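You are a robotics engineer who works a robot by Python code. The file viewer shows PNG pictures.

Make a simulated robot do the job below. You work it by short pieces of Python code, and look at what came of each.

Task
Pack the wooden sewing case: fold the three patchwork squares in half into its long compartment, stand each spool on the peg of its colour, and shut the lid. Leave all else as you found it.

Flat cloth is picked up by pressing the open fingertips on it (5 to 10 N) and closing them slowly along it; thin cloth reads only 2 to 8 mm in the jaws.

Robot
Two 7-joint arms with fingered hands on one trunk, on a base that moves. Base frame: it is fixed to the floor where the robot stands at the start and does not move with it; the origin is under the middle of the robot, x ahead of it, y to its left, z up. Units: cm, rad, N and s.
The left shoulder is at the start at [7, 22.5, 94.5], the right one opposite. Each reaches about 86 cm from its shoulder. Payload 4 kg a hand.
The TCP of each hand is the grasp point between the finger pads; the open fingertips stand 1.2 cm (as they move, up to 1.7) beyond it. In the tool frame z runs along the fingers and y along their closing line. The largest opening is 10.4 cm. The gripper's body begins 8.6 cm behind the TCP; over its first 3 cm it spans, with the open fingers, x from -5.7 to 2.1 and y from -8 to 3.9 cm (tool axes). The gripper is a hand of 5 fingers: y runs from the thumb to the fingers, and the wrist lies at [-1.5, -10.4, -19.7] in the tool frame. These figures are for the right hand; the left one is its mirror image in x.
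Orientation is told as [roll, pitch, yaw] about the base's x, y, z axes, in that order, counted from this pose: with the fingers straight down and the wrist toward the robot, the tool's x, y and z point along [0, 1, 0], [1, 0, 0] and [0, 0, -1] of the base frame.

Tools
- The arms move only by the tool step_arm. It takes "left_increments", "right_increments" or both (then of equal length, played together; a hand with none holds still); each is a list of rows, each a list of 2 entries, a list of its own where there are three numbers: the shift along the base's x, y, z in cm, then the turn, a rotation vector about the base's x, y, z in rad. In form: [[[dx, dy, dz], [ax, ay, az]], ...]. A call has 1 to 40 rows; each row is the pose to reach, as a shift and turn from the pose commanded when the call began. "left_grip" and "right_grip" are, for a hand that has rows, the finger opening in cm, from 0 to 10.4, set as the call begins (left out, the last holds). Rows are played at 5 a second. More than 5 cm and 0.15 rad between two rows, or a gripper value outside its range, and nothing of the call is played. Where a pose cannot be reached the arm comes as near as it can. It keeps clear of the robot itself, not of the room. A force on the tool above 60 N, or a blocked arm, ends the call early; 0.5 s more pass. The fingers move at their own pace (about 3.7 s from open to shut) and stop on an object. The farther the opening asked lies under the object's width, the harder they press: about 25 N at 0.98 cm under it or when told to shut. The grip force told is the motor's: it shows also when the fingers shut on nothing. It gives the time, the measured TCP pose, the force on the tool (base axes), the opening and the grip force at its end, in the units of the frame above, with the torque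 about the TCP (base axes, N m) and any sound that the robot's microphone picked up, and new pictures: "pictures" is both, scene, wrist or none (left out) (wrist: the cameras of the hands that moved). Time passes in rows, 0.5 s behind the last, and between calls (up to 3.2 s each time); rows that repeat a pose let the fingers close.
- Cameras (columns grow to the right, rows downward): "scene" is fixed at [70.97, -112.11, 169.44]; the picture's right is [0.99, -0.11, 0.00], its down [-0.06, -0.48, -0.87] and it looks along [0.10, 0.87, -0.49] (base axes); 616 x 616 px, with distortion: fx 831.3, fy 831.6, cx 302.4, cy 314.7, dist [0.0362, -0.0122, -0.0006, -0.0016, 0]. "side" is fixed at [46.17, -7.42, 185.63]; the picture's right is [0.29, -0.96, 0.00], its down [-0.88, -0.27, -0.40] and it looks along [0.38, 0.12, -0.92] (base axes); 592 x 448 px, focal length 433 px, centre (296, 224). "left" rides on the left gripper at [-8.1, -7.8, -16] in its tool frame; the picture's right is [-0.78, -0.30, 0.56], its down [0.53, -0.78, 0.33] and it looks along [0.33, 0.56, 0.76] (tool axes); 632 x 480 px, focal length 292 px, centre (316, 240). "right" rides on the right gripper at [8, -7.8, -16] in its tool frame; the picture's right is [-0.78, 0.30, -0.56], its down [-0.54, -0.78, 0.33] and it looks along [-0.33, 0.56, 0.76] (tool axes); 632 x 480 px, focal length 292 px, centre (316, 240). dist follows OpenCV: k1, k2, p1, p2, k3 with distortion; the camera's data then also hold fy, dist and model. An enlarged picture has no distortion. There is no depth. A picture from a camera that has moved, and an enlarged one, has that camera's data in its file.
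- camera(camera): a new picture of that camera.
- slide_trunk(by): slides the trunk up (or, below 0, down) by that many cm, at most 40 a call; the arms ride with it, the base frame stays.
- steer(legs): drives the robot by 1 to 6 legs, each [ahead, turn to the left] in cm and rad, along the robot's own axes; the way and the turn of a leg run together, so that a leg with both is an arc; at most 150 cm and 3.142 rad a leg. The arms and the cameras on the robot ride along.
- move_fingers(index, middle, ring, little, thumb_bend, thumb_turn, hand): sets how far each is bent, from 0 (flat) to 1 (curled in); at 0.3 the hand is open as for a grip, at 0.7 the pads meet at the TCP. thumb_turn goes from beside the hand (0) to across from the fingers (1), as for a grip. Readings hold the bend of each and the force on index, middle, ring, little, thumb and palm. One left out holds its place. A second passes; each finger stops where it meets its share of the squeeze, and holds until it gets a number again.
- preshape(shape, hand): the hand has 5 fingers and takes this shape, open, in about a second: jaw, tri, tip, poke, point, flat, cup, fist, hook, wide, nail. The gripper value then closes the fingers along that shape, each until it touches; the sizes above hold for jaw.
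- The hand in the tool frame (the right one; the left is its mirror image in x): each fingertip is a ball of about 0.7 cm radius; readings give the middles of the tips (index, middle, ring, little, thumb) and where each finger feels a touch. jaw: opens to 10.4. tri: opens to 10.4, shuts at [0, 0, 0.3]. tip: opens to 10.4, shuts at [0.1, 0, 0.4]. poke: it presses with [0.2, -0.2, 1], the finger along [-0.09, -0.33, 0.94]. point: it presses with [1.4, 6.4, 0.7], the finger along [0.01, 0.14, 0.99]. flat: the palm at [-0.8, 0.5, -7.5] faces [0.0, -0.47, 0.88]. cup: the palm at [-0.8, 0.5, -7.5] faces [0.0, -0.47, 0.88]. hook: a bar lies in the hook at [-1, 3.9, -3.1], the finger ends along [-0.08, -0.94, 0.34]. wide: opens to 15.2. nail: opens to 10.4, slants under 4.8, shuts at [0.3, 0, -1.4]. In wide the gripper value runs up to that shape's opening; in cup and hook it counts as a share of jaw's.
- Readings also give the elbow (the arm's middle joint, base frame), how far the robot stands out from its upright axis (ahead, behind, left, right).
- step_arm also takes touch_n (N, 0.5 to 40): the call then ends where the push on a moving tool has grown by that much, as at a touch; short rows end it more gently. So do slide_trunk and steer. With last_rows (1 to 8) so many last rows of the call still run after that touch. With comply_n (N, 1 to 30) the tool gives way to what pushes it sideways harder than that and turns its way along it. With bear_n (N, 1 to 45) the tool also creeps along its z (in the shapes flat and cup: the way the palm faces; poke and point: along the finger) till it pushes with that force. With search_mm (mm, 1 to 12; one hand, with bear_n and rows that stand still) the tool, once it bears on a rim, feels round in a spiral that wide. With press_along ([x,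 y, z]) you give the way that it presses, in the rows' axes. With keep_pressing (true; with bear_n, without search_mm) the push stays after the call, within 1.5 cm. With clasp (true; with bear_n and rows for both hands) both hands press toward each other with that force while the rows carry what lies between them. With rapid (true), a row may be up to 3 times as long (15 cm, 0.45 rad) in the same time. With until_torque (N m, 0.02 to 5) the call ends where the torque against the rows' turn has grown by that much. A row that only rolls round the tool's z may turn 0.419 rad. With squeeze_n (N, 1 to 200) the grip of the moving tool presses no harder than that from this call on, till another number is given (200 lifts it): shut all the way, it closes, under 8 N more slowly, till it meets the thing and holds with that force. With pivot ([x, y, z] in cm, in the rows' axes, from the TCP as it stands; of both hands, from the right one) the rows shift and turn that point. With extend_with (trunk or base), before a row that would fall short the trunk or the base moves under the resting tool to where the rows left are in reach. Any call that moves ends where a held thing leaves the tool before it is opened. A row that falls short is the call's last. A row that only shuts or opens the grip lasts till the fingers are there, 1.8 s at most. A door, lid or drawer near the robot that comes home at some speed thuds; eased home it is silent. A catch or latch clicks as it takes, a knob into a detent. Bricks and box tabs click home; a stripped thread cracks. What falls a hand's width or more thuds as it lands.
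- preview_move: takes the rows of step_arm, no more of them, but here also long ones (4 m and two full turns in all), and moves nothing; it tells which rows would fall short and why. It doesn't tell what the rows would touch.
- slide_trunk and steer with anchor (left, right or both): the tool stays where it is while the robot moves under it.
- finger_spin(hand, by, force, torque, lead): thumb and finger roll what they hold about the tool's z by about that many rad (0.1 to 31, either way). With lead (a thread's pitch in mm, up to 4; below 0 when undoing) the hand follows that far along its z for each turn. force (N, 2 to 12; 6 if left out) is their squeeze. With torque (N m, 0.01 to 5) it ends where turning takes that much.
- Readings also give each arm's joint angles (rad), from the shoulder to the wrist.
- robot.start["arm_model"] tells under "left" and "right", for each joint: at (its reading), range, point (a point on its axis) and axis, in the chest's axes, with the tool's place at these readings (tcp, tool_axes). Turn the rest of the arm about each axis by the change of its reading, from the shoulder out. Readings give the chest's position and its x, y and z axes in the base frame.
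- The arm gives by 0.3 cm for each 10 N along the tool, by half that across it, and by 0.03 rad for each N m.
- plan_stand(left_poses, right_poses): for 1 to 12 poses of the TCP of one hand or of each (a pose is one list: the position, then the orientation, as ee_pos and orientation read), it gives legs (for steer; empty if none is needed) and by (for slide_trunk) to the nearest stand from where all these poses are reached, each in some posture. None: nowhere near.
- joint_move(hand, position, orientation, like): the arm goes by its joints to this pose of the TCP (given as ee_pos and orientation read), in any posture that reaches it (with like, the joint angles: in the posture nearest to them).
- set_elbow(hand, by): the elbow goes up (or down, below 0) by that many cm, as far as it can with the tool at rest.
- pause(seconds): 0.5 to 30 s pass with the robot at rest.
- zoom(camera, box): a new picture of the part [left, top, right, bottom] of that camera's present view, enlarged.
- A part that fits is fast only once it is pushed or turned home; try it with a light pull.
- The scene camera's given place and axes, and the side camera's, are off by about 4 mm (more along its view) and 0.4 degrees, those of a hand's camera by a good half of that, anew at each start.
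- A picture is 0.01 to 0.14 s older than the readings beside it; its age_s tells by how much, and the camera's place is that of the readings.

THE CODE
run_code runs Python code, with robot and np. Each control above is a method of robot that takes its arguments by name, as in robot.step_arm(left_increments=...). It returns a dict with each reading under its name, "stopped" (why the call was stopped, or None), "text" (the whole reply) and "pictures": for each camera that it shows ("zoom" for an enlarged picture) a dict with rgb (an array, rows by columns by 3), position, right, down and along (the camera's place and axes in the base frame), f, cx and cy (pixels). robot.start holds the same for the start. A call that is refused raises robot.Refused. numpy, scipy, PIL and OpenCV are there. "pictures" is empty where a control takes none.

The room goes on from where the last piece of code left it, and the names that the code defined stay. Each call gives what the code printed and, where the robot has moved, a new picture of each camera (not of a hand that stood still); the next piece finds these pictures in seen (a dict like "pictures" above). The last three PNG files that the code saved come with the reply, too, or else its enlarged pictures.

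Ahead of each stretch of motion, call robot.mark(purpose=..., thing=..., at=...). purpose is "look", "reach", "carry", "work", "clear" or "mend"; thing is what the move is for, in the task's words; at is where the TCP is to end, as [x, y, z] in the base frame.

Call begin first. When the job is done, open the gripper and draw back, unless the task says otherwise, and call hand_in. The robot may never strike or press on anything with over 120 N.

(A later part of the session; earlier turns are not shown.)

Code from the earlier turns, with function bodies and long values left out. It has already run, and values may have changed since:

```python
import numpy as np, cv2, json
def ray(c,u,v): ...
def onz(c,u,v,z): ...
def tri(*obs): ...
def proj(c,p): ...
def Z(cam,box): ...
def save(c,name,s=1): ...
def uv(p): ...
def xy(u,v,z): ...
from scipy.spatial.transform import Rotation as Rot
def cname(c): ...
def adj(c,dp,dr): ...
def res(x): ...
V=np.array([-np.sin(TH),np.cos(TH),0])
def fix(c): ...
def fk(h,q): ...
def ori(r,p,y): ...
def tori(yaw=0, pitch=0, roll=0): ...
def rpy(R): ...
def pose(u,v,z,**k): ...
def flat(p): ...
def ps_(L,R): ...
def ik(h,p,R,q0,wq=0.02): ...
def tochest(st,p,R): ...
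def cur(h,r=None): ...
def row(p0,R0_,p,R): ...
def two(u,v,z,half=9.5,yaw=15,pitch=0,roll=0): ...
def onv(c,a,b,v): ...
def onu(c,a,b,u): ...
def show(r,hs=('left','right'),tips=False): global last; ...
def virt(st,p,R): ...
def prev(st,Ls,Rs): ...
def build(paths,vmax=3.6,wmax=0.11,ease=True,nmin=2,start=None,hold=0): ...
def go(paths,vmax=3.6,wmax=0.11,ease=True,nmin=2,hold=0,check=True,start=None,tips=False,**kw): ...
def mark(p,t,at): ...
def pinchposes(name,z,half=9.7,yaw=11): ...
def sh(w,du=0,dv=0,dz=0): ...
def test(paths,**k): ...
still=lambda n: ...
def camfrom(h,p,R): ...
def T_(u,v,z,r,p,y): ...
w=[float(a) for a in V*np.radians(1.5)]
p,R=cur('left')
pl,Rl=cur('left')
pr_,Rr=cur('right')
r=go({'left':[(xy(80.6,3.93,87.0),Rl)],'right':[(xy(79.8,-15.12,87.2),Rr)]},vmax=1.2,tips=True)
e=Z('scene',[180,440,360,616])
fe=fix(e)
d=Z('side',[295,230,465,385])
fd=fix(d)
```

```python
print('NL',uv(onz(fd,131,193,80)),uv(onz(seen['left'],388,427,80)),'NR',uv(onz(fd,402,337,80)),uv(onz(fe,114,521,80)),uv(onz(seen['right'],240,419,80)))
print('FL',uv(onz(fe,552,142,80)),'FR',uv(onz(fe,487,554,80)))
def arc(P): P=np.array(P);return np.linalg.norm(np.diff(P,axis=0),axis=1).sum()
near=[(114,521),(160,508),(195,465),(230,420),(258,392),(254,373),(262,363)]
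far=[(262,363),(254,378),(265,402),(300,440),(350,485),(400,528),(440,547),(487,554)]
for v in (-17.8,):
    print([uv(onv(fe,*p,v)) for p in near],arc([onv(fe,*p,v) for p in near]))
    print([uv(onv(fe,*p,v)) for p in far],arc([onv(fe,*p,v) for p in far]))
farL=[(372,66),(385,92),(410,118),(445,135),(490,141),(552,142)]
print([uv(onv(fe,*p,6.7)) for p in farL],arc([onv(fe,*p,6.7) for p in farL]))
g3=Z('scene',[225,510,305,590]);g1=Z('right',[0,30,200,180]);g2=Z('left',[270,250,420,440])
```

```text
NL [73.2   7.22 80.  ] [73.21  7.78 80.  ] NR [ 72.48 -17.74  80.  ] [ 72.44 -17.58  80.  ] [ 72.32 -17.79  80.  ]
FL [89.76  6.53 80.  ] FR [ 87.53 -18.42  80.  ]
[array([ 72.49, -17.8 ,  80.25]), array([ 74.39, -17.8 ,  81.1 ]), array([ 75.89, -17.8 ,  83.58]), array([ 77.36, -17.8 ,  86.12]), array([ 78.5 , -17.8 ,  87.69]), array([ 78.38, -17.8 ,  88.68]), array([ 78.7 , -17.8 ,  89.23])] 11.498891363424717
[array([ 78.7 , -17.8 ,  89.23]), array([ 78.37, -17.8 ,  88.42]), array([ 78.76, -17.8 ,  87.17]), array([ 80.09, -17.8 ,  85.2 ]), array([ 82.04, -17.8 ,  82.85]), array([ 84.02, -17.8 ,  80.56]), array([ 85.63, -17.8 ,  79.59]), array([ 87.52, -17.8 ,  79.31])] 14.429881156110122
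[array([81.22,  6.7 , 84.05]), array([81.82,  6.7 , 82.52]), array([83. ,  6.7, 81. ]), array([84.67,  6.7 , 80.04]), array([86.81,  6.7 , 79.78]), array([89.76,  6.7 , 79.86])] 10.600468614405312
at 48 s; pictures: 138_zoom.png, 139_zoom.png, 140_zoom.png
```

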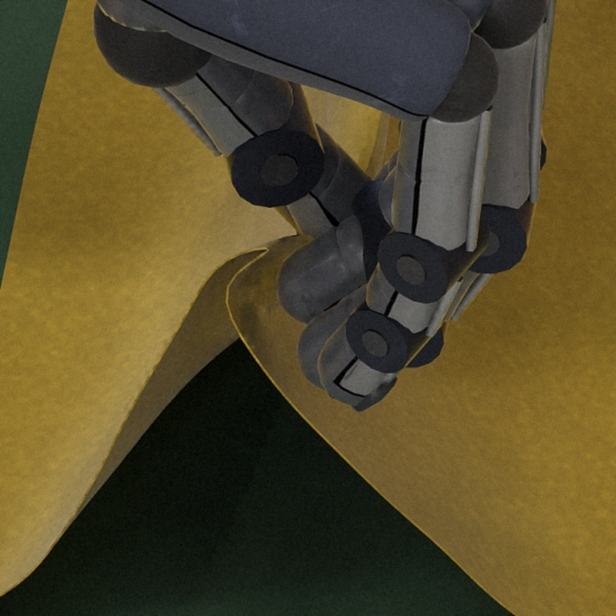

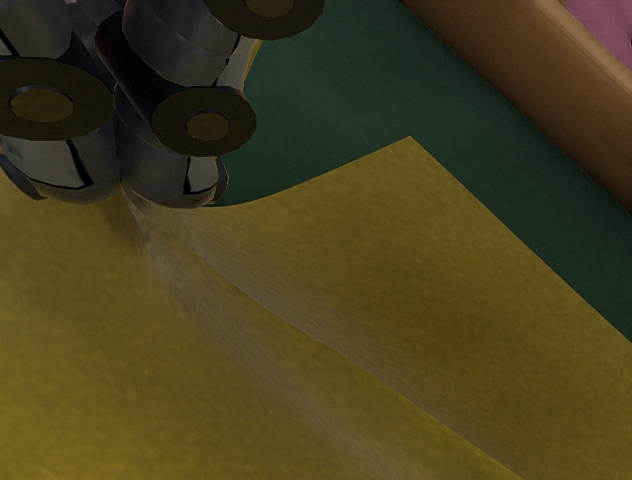

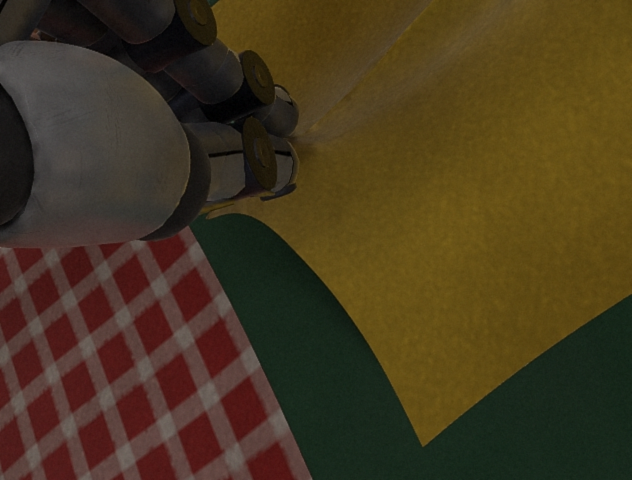

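```python
mark('carry','yellow patchwork square',xy(89.5,13.1,98.5))
pl,Rl=cur('left');pr_,Rr=cur('right')
W=[(83,-5.57,95.5),(86,4,98.3),(89.5,22.6,98.5)]
r=go({'left':[(xy(u+.3,v+9.52,z),Rl) for u,v,z in W],'right':[(xy(u-.2,v-9.52,z),Rr) for u,v,z in W]},vmax=2.6,tips=True)
e=Z('scene',[260,330,440,510]);fe=fix(e)
```

```text
t 52.2 stopped None
  left uvz [89.8  32.04 98.49] rpy [ -0.29  -0.11 -11.82] F [-0.1, -0.6, 0.5] w 0.0 gf 7.1 ff [0.0, 0.0, 0.0, 0.1, 0.0, 0.1] elb [ 53.83  51.62 112.5 ]
    tips [[-0.56, 0.02, 0.31], [1.21, -0.02, 0.33], [2.82, -0.1, 0.13], [4.27, 0.13, -1.2], [0.03, -1.0, 0.47]] q [1.134, 1.405, -0.969, 2.037, 1.326, -1.159, 0.438]
  right uvz [89.29 13.08 98.45] rpy [0.   0.11 8.12] F [-0.8, 1.2, -1.3] w 0.17 gf 25.3 ff [0.1, 0.0, 0.1, 0.1, 0.0, 0.1] elb [ 79.66 -20.81 115.8 ]
    tips [[0.69, 1.12, 0.45], [-0.92, -0.33, 0.21], [-2.78, -0.06, 0.0], [-4.23, 0.18, -1.22], [0.46, 0.21, -0.23]] q [1.606, -0.086, -1.492, 1.56, 0.962, -1.595, 1.477]
at 52 s; pictures: scene, right, left, side, 143_zoom.png
```

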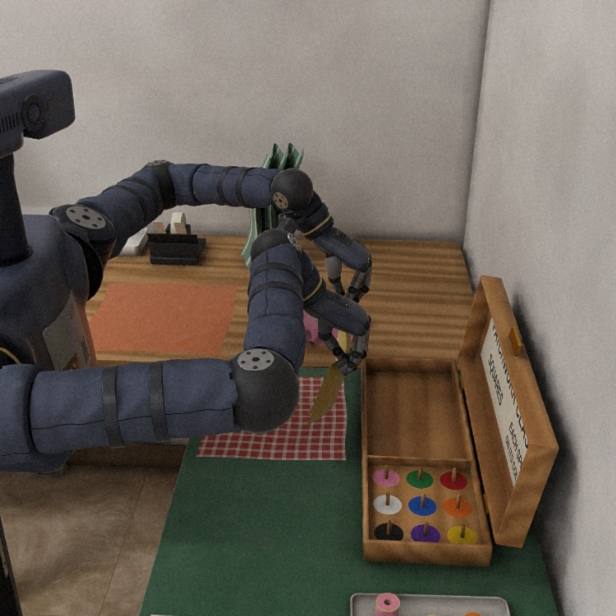

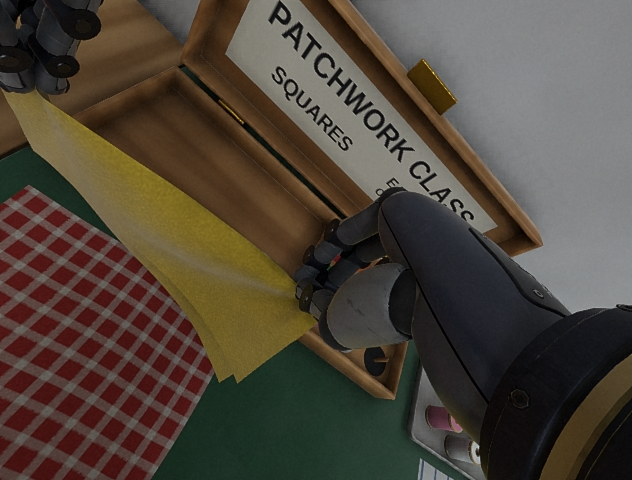

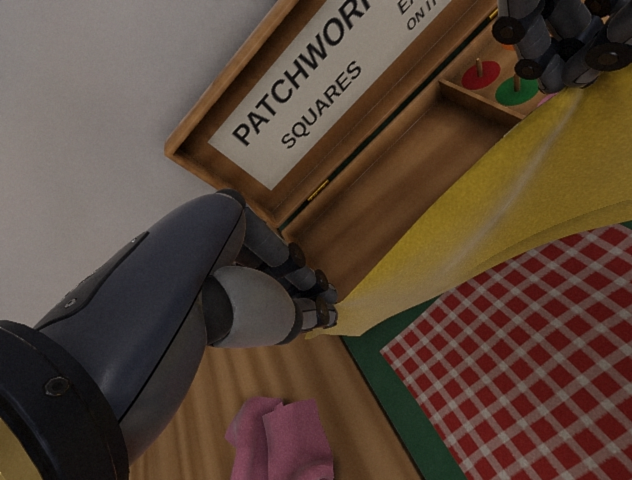

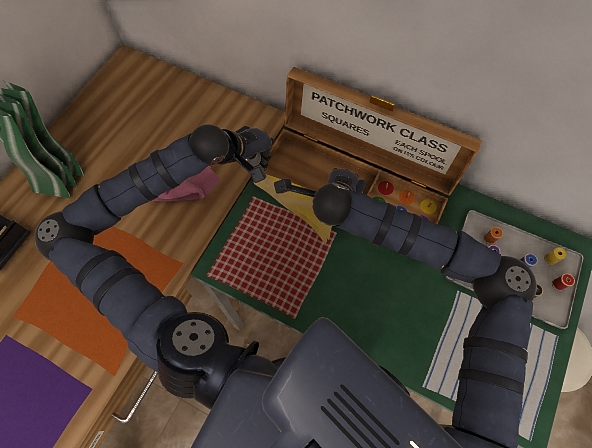

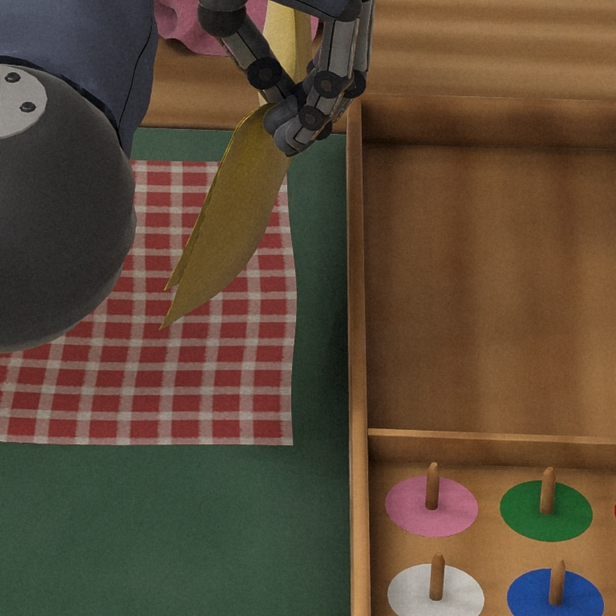

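```python
d=Z('side',[235,150,365,255]);fd=fix(d)
g1=Z('right',[0,60,400,400]);g2=Z('left',[280,80,632,380])
print(uv(tri((fe,160,330),(seen['right'],219,383))[0]),uv(tri((fe,165,291),(seen['right'],239,384))[0]))
```

```text
[83.69 11.7  86.44] [84.01 11.04 89.25]
at 56 s; pictures: 145_zoom.png, 146_zoom.png, 147_zoom.png
```

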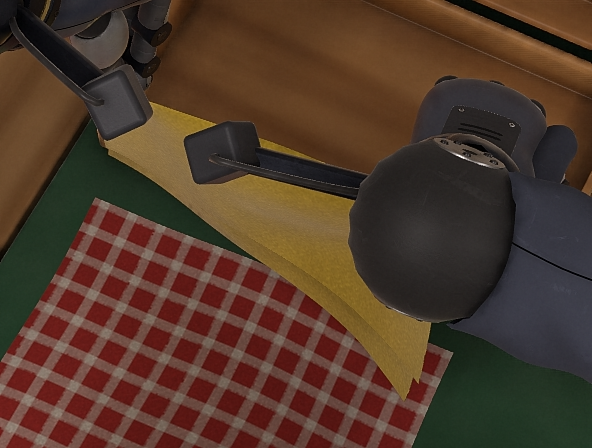

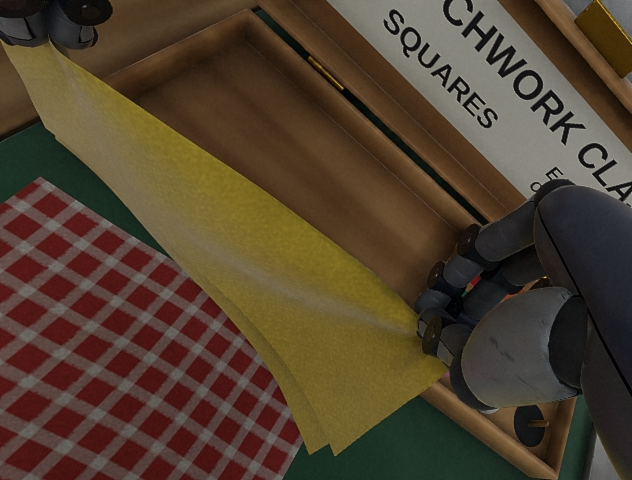

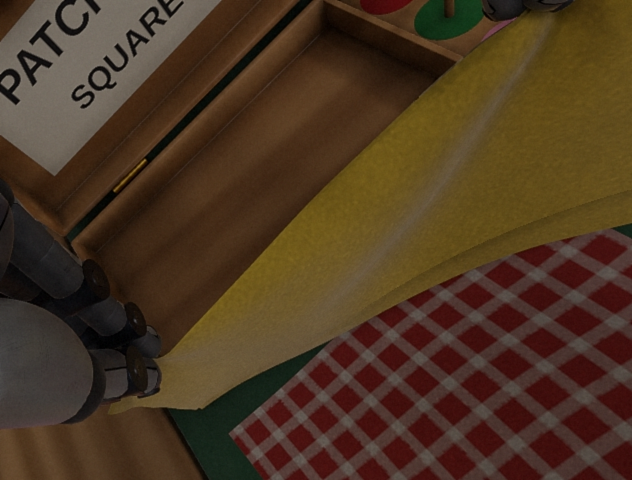

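```python
print('L long',[ (uv(x[0]),x[1]) for x in [tri((fd,108,154),(g1,55,138),(g2,202,410))]])
print('L short',[ (uv(x[0]),x[1]) for x in [tri((fd,101,147),(g1,45,128))]])
print('R long',[ (uv(x[0]),x[1]) for x in [tri((fd,405,401),(g1,309,455),(fe,160,330))]])
print('R short',[ (uv(x[0]),x[1]) for x in [tri((fd,418,385),(g1,335,457),(fe,165,291))]])
g1=Z('right',[0,80,90,190]);g2=Z('left',[290,300,400,360]);d=Z('side',[245,168,285,200]);fd=fix(d)
```

```text
L long [(array([91.5 , 36.42, 82.7 ]), [0.22, 0.12, 0.25])]
L short [(array([91.1 , 36.31, 84.31]), [0.12, 0.12])]
R long [(array([83.74, 11.84, 86.4 ]), [0.1, 0.14, 0.1])]
R short [(array([83.99, 11.28, 89.13]), [0.13, 0.13, 0.11])]
at 59 s; pictures: 148_zoom.png, 149_zoom.png, 150_zoom.png
```

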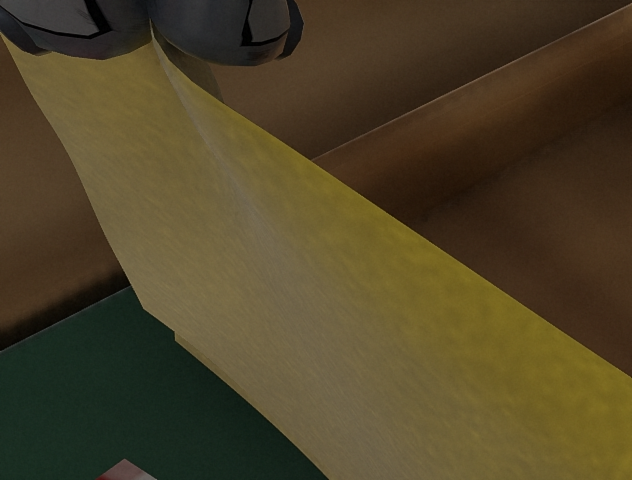

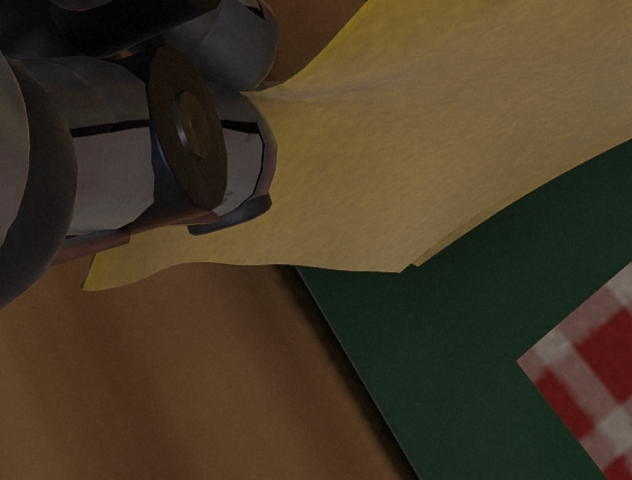

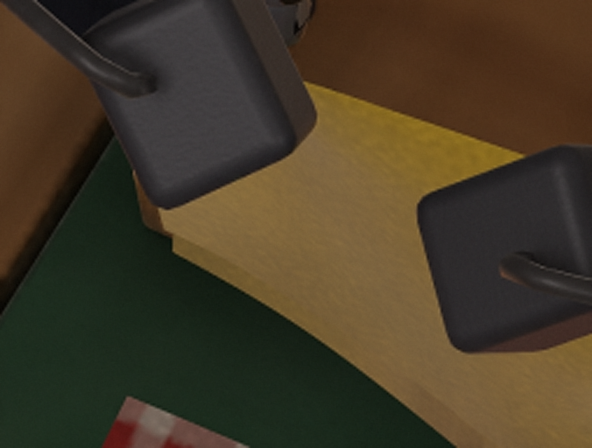

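```python
print('L long',[ (uv(x[0]),x[1]) for x in [tri((fd,173,250),(g1,175,341),(g2,416,266))]])
print('L short',[ (uv(x[0]),x[1]) for x in [tri((fd,163,231),(g1,143,308),(g2,400,273))]])
```

```text
L long [(array([91.68, 36.46, 82.5 ]), [0.22, 0.19, 0.22])]
L short [(array([90.99, 36.05, 84.81]), [0.19, 0.14, 0.21])]
at 59 s; pictures: none, as the robot has not moved
```

```python
mark('carry','yellow patchwork square',xy(98,13.2,97))
r=go({'left':[(xy(93.5,32.0,99.2),tori(yaw=-10,pitch=-2)),(xy(95.8,31.95,97.5),tori(yaw=-9,pitch=-5))],
      'right':[(xy(95,13.05,98.7),tori(yaw=14,pitch=8)),(xy(98.2,13.1,96.5),tori(yaw=17,pitch=14))]},vmax=1.6,wmax=.07)
def looks():
    global e,fe,d,fd
    e=Z('scene',[330,330,480,480]);fe=fix(e);d=Z('side',[245,125,385,235]);fd=fix(d)
looks()
```

```text
t 61.3 stopped None
  left uvz [95.85 32.06 97.42] rpy [ 0.11  5.1  -9.12] F [-1.6, 0.6, 1.4] w 0.0 gf 7.5 ff [0.1, 0.0, 0.0, 0.1, 0.0, 0.0] elb [ 61.    48.92 110.  ]
  right uvz [98.27 13.08 96.5 ] rpy [ -0.17 -13.98  17.  ] F [3.0, 1.1, -0.6] w 0.17 gf 25.2 ff [0.0, 0.0, 0.0, 0.0, 0.0, 0.0] elb [ 80.01 -23.39 114.4 ]
at 61 s; pictures: scene, right, left, side, 153_zoom.png, 154_zoom.png
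```

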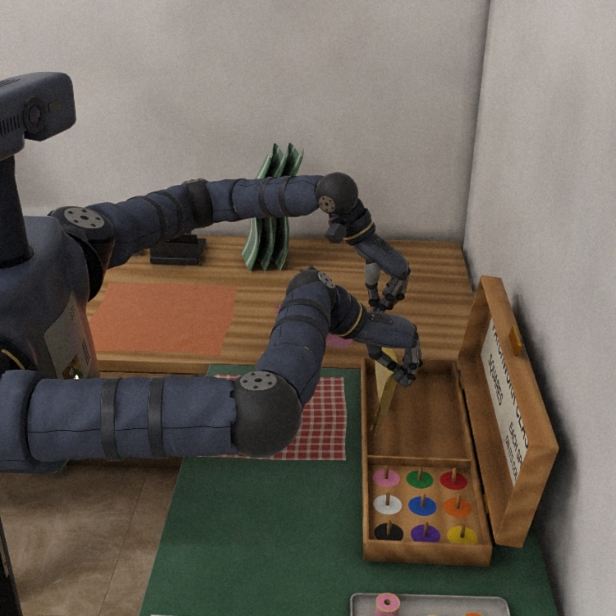

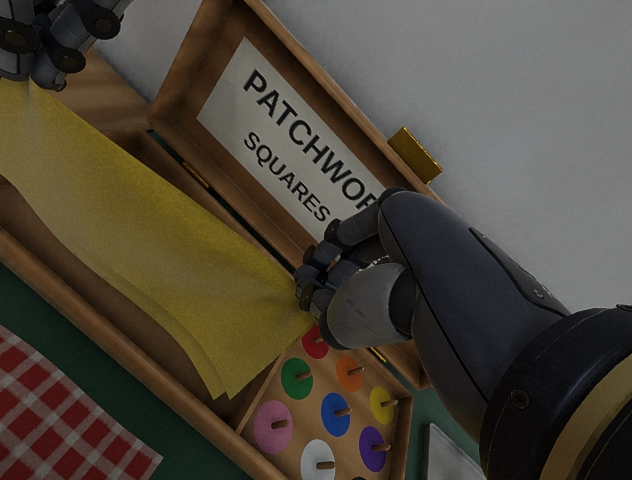

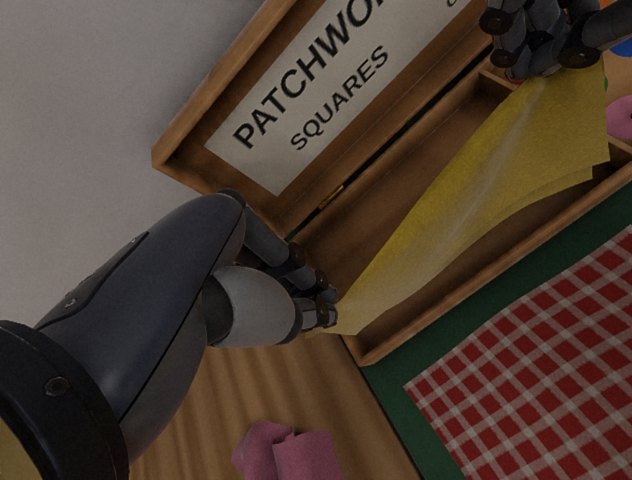

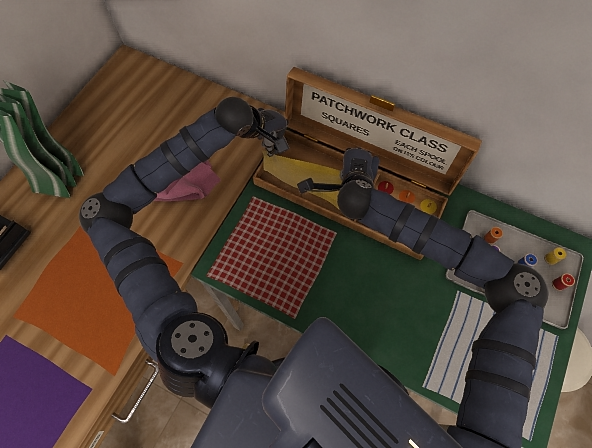

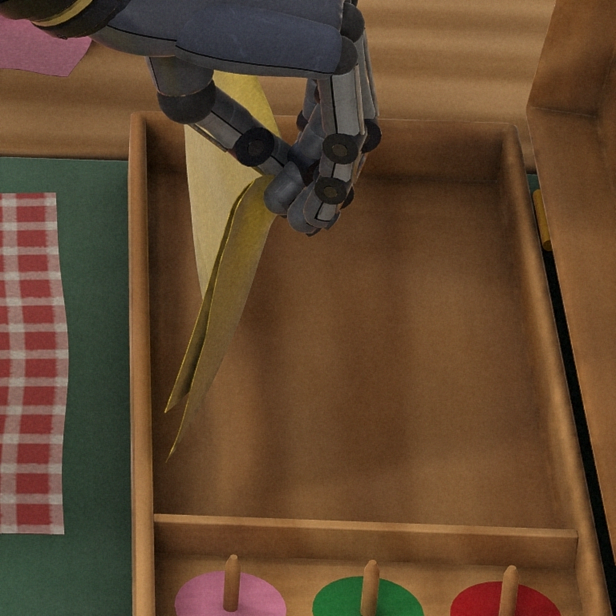

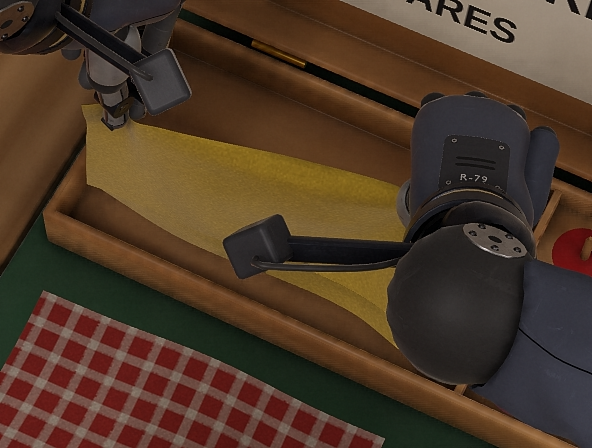

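```python
def T3(*o): x=tri(*o);return uv(x[0]),x[1]
print('R long',T3((fe,168,461),(seen['right'],214,400),(seen['left'],592,178)))
print('R short',T3((fe,165,413),(seen['right'],230,399),(seen['left'],610,160)))
print('L',T3((fd,87,183),(seen['left'],356,335)),[uv(onz(fd,87,183,z)) for z in (82,84,86)])
print('mid',[uv(onz(fd,225,255,z)) for z in (82,84,86)],uv(onv(fe,200,300,25)))
```

```text
R long (array([94.42, 11.54, 83.71]), [0.08, 0.24, 0.23])
R short (array([94.18, 11.13, 86.44]), [0.08, 0.19, 0.2])
L (array([95.2 , 35.66, 86.57]), [0.14, 0.14]) [array([97.39, 37.11, 82.  ]), array([96.41, 36.41, 84.  ]), array([95.44, 35.71, 86.  ])]
mid [array([96.71, 26.25, 82.  ]), array([95.74, 25.76, 84.  ]), array([94.78, 25.27, 86.  ])] [96.16 25.   82.2 ]
at 61 s; pictures: none, as the robot has not moved
```

```python
mark('work','yellow patchwork square',xy(101.5,13.1,89.8))
Lo=lambda p,y=-9:tori(yaw=y,pitch=p)
r=go({'left':[(xy(95.6,32.0,94.7),Lo(-5)),(xy(97.0,32.05,92.4),Lo(-3)),(xy(99.6,32.1,90.8),Lo(0))],
      'right':[(xy(99.0,13.25,93.6),Lo(13,17)),(xy(99.7,13.15,91.2),Lo(12,16)),(xy(101.2,13.1,89.8),Lo(11,15))]},vmax=1.1,wmax=.07)
looks()
```

```text
t 64.3 stopped None
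  left uvz [99.61 32.04 90.82] rpy [-0.29  0.11 -8.78] F [0.4, -1.4, 0.7] w 0.0 gf 6.7 ff [0.1, 0.1, 0.0, 0.0, 0.0, 0.0] elb [ 61.53  48.2  107.6 ]
  right uvz [101.15  13.15  89.81] rpy [  0.17 -11.29  14.83] F [1.1, 0.5, -0.8] w 0.17 gf 24.6 ff [0.0, 0.0, 0.0, 0.0, 0.1, 0.0] elb [ 79.52 -21.75 109.8 ]
at 64 s; pictures: scene, right, left, side, 158_zoom.png, 159_zoom.png
```

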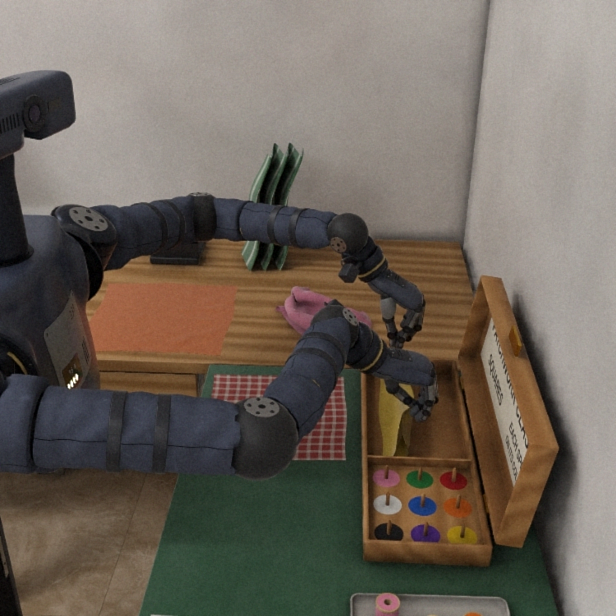

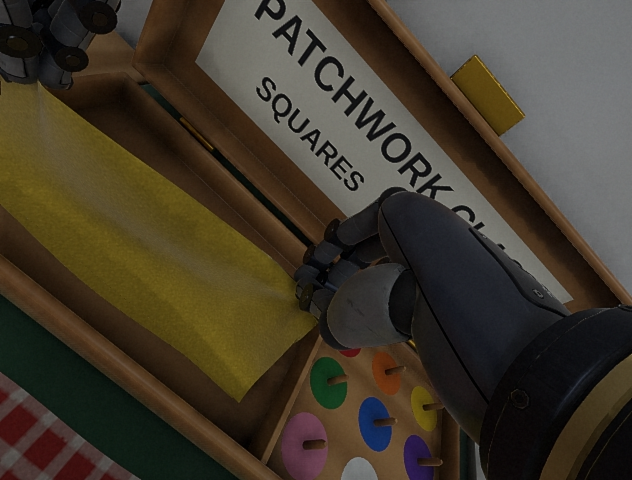

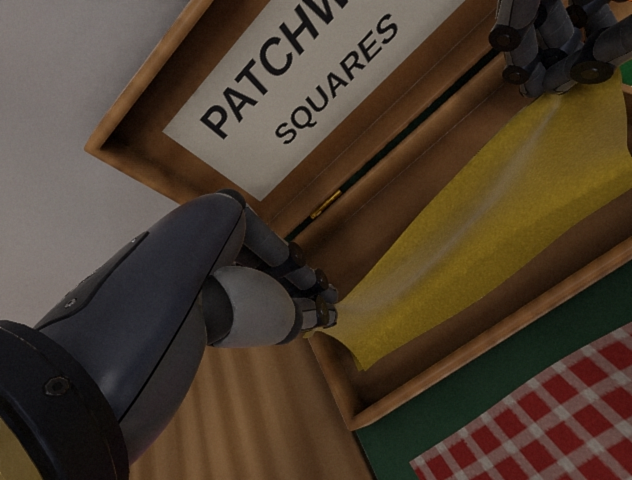

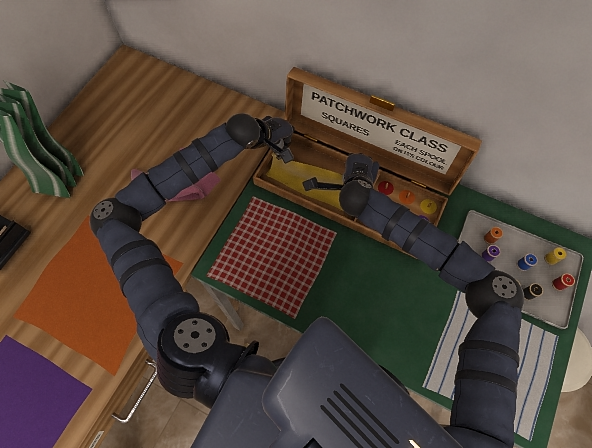

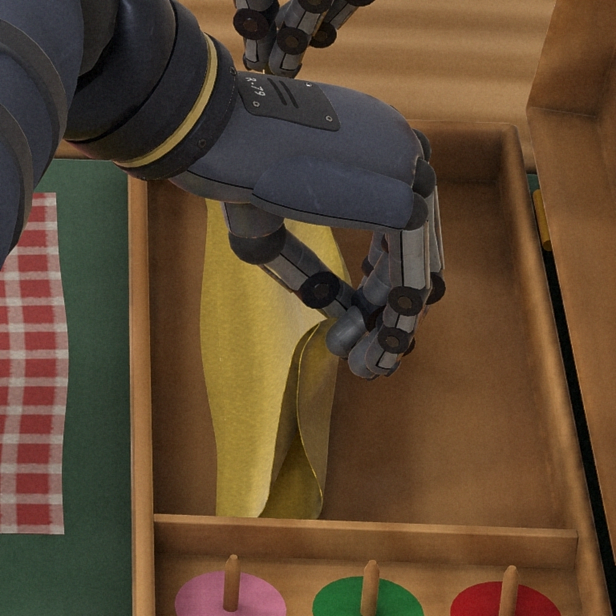

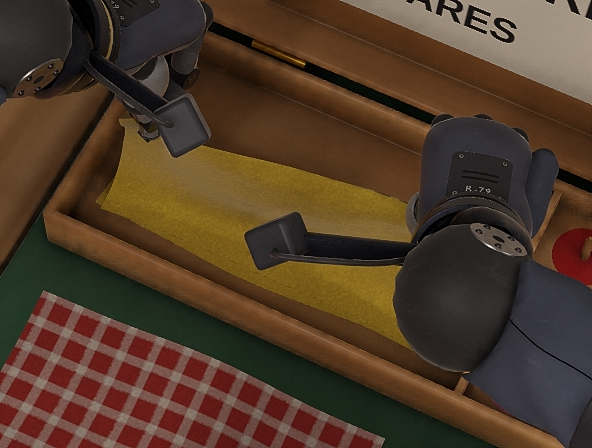

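```python
print([uv(onz(seen['right'],*p,81)) for p in [(239,402),(110,303),(0,205)]],uv(onz(seen['left'],362,370,81)))
mark('work','yellow patchwork square',xy(105.6,13.2,83.7))
r=go({'left':[(xy(103.6,32.1,87.8),Lo(0)),(xy(105.8,32.15,83.6),Lo(0))],
      'right':[(xy(104.0,13.15,87.3),Lo(7,13)),(xy(105.6,13.2,83.7),Lo(3,11))]},vmax=1.3,wmax=.07)
looks()
```

```text
[array([96.46, 10.67, 81.  ]), array([96.11, 22.13, 81.  ]), array([96.45, 31.25, 81.  ])] [96.75 36.26 81.  ]
t 66.9 stopped None
  left uvz [105.82  32.1   83.57] rpy [ 0.23 -0.17 -9.29] F [-1.3, -1.0, 2.1] w 0.0 gf 7.1 ff [0.0, 0.0, 0.1, 0.1, 0.1, 0.0] elb [ 65.97  44.3  104.  ]
  right uvz [105.6   13.17  83.64] rpy [ 0.11 -2.98 11.22] F [0.0, 0.6, -0.9] w 0.17 gf 24.6 ff [0.0, 0.1, 0.1, 0.0, 0.0, 0.1] elb [ 77.88 -16.46 107.1 ]
at 67 s; pictures: scene, right, left, side, 163_zoom.png, 164_zoom.png
```

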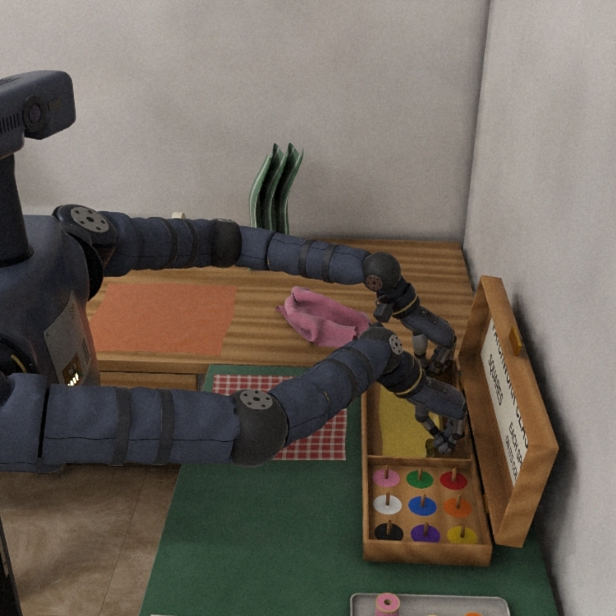

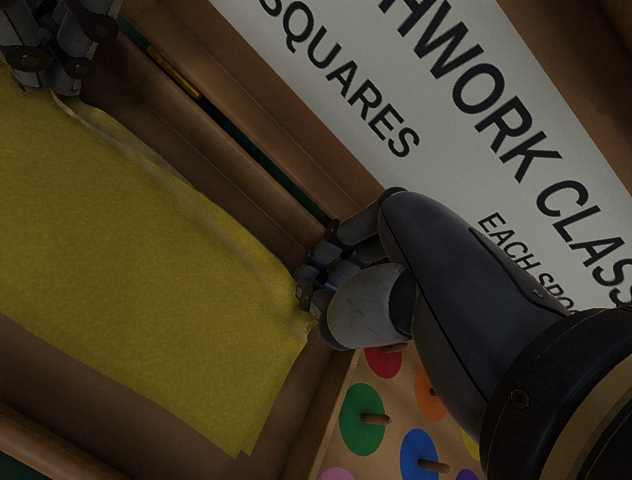

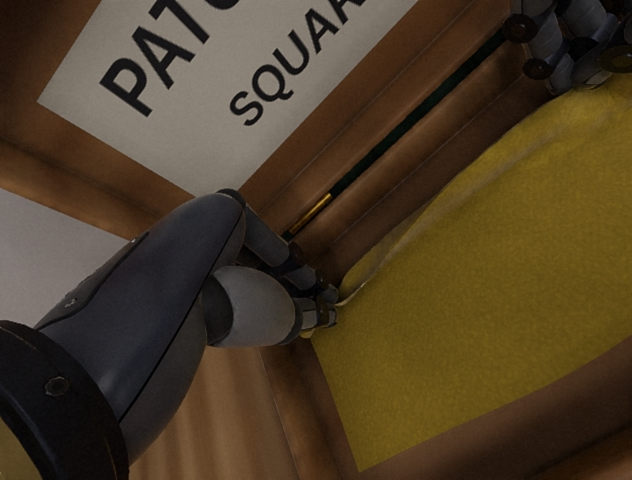

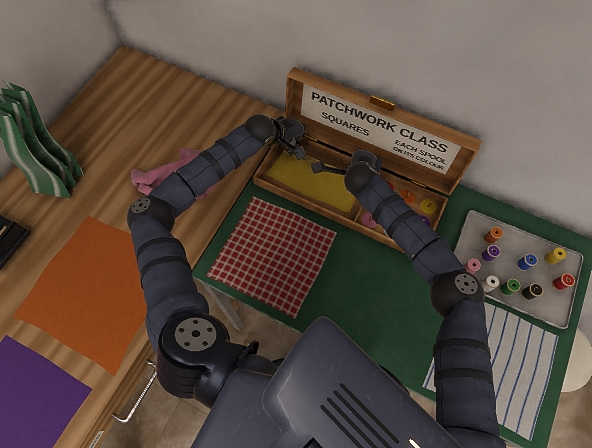

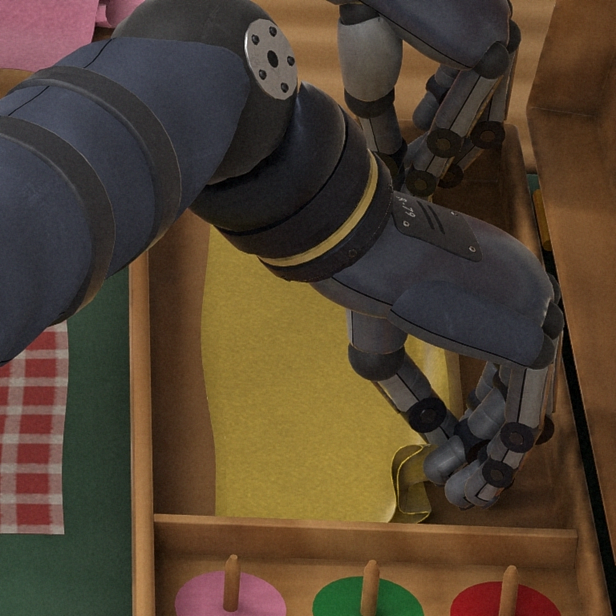

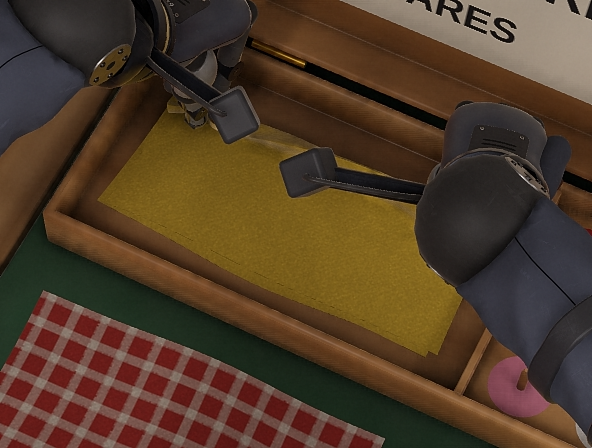

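```python
mark('work','yellow patchwork square',xy(107,13.2,83.5))
r=go({'left':[(xy(106.7,32.15,83.3),Lo(0))],'right':[(xy(107.0,13.2,83.55),Lo(3,11))]},vmax=.7,ease=False)
mark('clear','yellow patchwork square',xy(100,13.4,90))
inc=build({'left':[(xy(106.9,32.15,86),Lo(0)),(xy(104,32.3,89),Lo(0)),(xy(98,32.6,89.5),Lo(0,-10))],'right':[(xy(107.1,13.2,86),Lo(3,11)),(xy(104,13.3,89),Lo(2,11)),(xy(98,13.5,89.5),Lo(1,11))]},vmax=2.2)
inc={k:still(3)+v for k,v in inc.items()}
r=robot.step_arm(**inc,left_grip=2.4,right_grip=2.4);show(r)
looks()
```

```text
t 67.9 stopped None
  left uvz [106.67  32.2   83.33] rpy [-0.    0.11 -8.89] F [-0.5, 1.8, 2.7] w 0.0 gf 7.6 ff [0.1, 0.0, 0.0, 0.1, 0.0, 0.1] elb [ 66.78  43.72 104.2 ]
  right uvz [106.99  13.27  83.61] rpy [ 0.11 -2.98 11.22] F [-0.1, 0.7, -0.8] w 0.17 gf 24.5 ff [0.0, 0.0, 0.1, 0.0, 0.0, 0.0] elb [ 77.43 -15.01 107.2 ]
t 71.5 stopped None
  left uvz [97.99 32.65 89.56] rpy [-0.29  0.   -9.81] F [2.0, 0.0, -0.5] w 2.45 gf 0.1 ff [0.1, 0.1, 0.0, 0.1, 0.1, 0.0] elb [ 59.76  49.   107.7 ]
  right uvz [97.99 13.43 89.52] rpy [-0.11 -1.03 10.82] F [1.5, -0.3, -0.6] w 2.42 gf 0.1 ff [0.0, 0.1, 0.0, 0.0, 0.1, 0.1] elb [ 79.31 -19.96 110.3 ]
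at 72 s; pictures: scene, right, left, side, 169_zoom.png, 170_zoom.png
```

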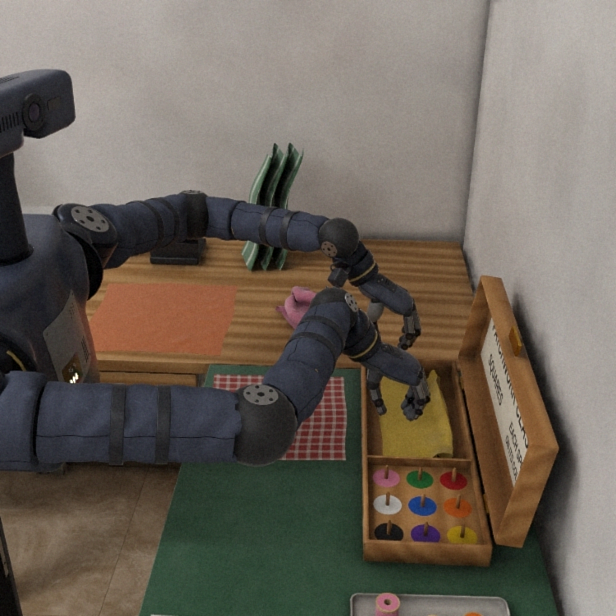

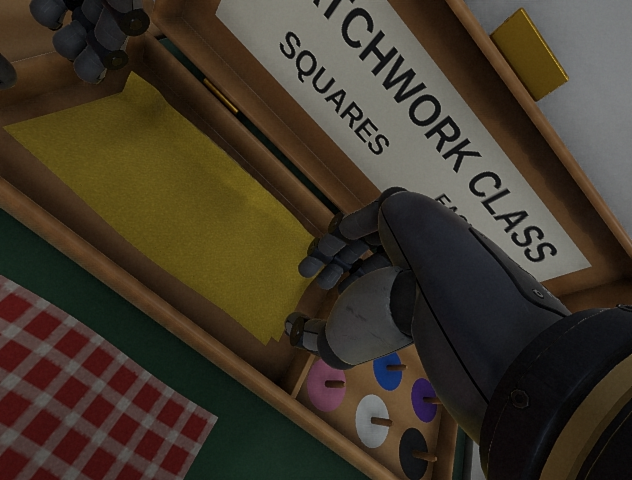

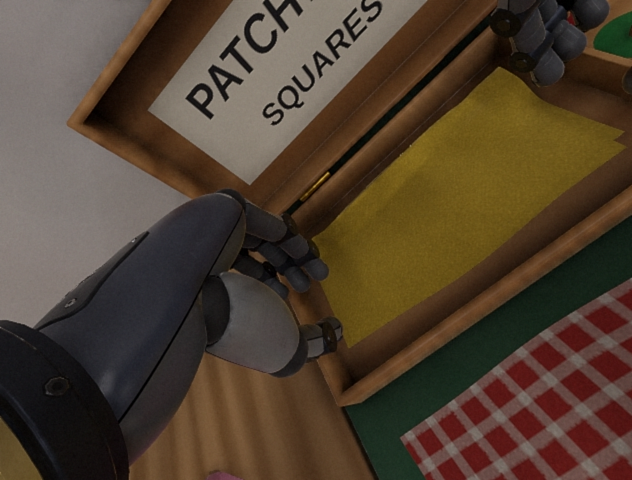

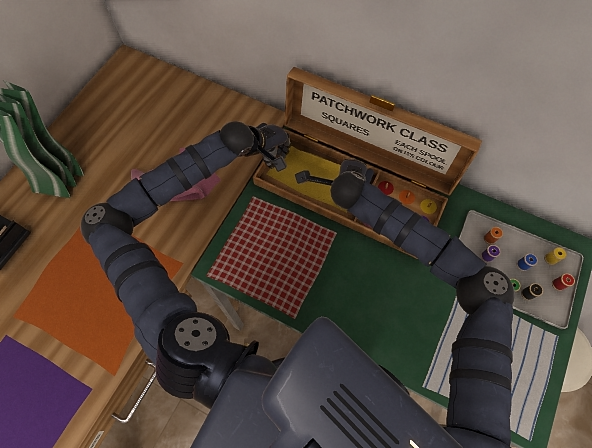

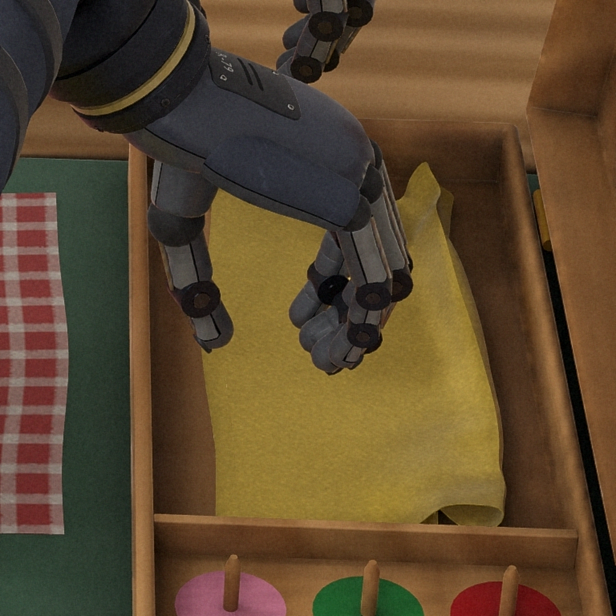

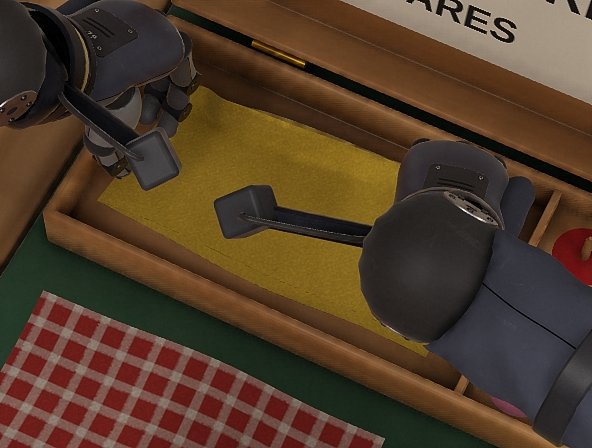

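```python
Lp,Rp=pinchposes('check',81.2)
def pit(w,deg):
    a=w[1][:,0];return (w[0],Rot.from_rotvec(-a*np.radians(deg)).as_matrix()@w[1])
Lp=pit(Lp,0.4);Rp=pit(Rp,0.2)
print(uv(Lp[0]),uv(Rp[0]))
mark('reach','checked patchwork square',Rp[0])
r=go({'left':[sh(Lp,10,0,7),sh(Lp,1.5,0,2.8),sh(Lp,0,0,0.5)],'right':[sh(Rp,10,0,7),sh(Rp,1.5,0,2.8),sh(Rp,0,0,0.5)]},vmax=3,left_grip=6.5,right_grip=6.5,tips=True)
mark('work','checked patchwork square',Rp[0])
def press(F=8,zt=81.1,n=5,hs=('left','right')):
    kw={h+'_increments':[[[0,0,float(zt-cur(h)[0][2])],[0,0,0]]]*n for h in hs}
    r=robot.step_arm(**kw,bear_n=F);show(r,tips=True);print([r[h+'_moment'] for h in hs]);return r
r=press()
def lookc():
    global e,fe,d,fd
    e=Z('scene',[190,330,370,510]);fe=fix(e);d=Z('side',[195,175,365,325]);fd=fix(d)
lookc()
```

```text
[77.22 33.27 81.2 ] [77.73 13.88 81.2 ]
t 74.0 stopped None
  left uvz [77.19 33.19 81.67] rpy [-0.11 -0.52 -9.81] F [0.4, -1.0, 1.5] w 6.61 gf 0.0 ff [0.1, 0.0, 0.1, 0.0, 0.1, 0.0] elb [ 45.4   52.18 117.3 ]
    tips [[-0.63, 3.98, 0.36], [1.16, 3.99, 0.41], [2.8, 3.96, 0.03], [4.22, 4.14, -1.14], [-0.07, -4.05, 0.32]] q [0.674, 1.719, -1.285, 2.311, 0.604, -0.555, 0.981]
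  right uvz [77.77 13.88 81.68] rpy [-0.23 -0.11 12.42] F [1.0, 0.6, 1.6] w 6.47 gf 0.1 ff [0.0, 0.0, 0.0, 0.0, 0.1, 0.0] elb [ 76.22 -19.69 100.2 ]
    tips [[0.56, 3.89, 0.47], [-1.11, 4.01, 0.38], [-2.66, 4.06, 0.08], [-4.31, 4.2, -1.21], [-0.04, -3.94, 0.29]] q [1.119, -0.12, -1.655, 1.775, 0.478, -1.695, 1.62]
t 75.3 stopped None
  left uvz [77.18 33.17 81.21] rpy [ 0.23 -0.52 -9.81] F [-0.4, 1.1, 5.7] w 6.61 gf 0.0 ff [0.0, 0.0, 0.1, 0.1, 0.1, 0.0] elb [ 45.7   52.23 116.9 ]
    tips [[-0.63, 3.98, 0.36], [1.16, 3.99, 0.41], [2.8, 3.96, 0.03], [4.22, 4.14, -1.14], [-0.07, -4.05, 0.32]] q [0.67, 1.707, -1.293, 2.302, 0.579, -0.557, 0.995]
  right uvz [77.79 13.94 81.17] rpy [-0.11 -0.29 12.42] F [1.8, 0.3, 7.6] w 6.47 gf 0.0 ff [0.1, 0.0, 0.0, 0.0, 0.0, 0.0] elb [ 76.12 -19.71  99.9 ]
    tips [[0.59, 4.0, 0.37], [-1.07, 3.89, 0.43], [-2.66, 4.06, 0.08], [-4.31, 4.2, -1.21], [0.07, -4.07, 0.3]] q [1.11, -0.122, -1.663, 1.763, 0.464, -1.682, 1.621]
[[0.12, -0.13, 0.03], [-0.03, -0.08, 0.05]]
at 75 s; pictures: scene, right, left, side, 175_zoom.png, 176_zoom.png
```

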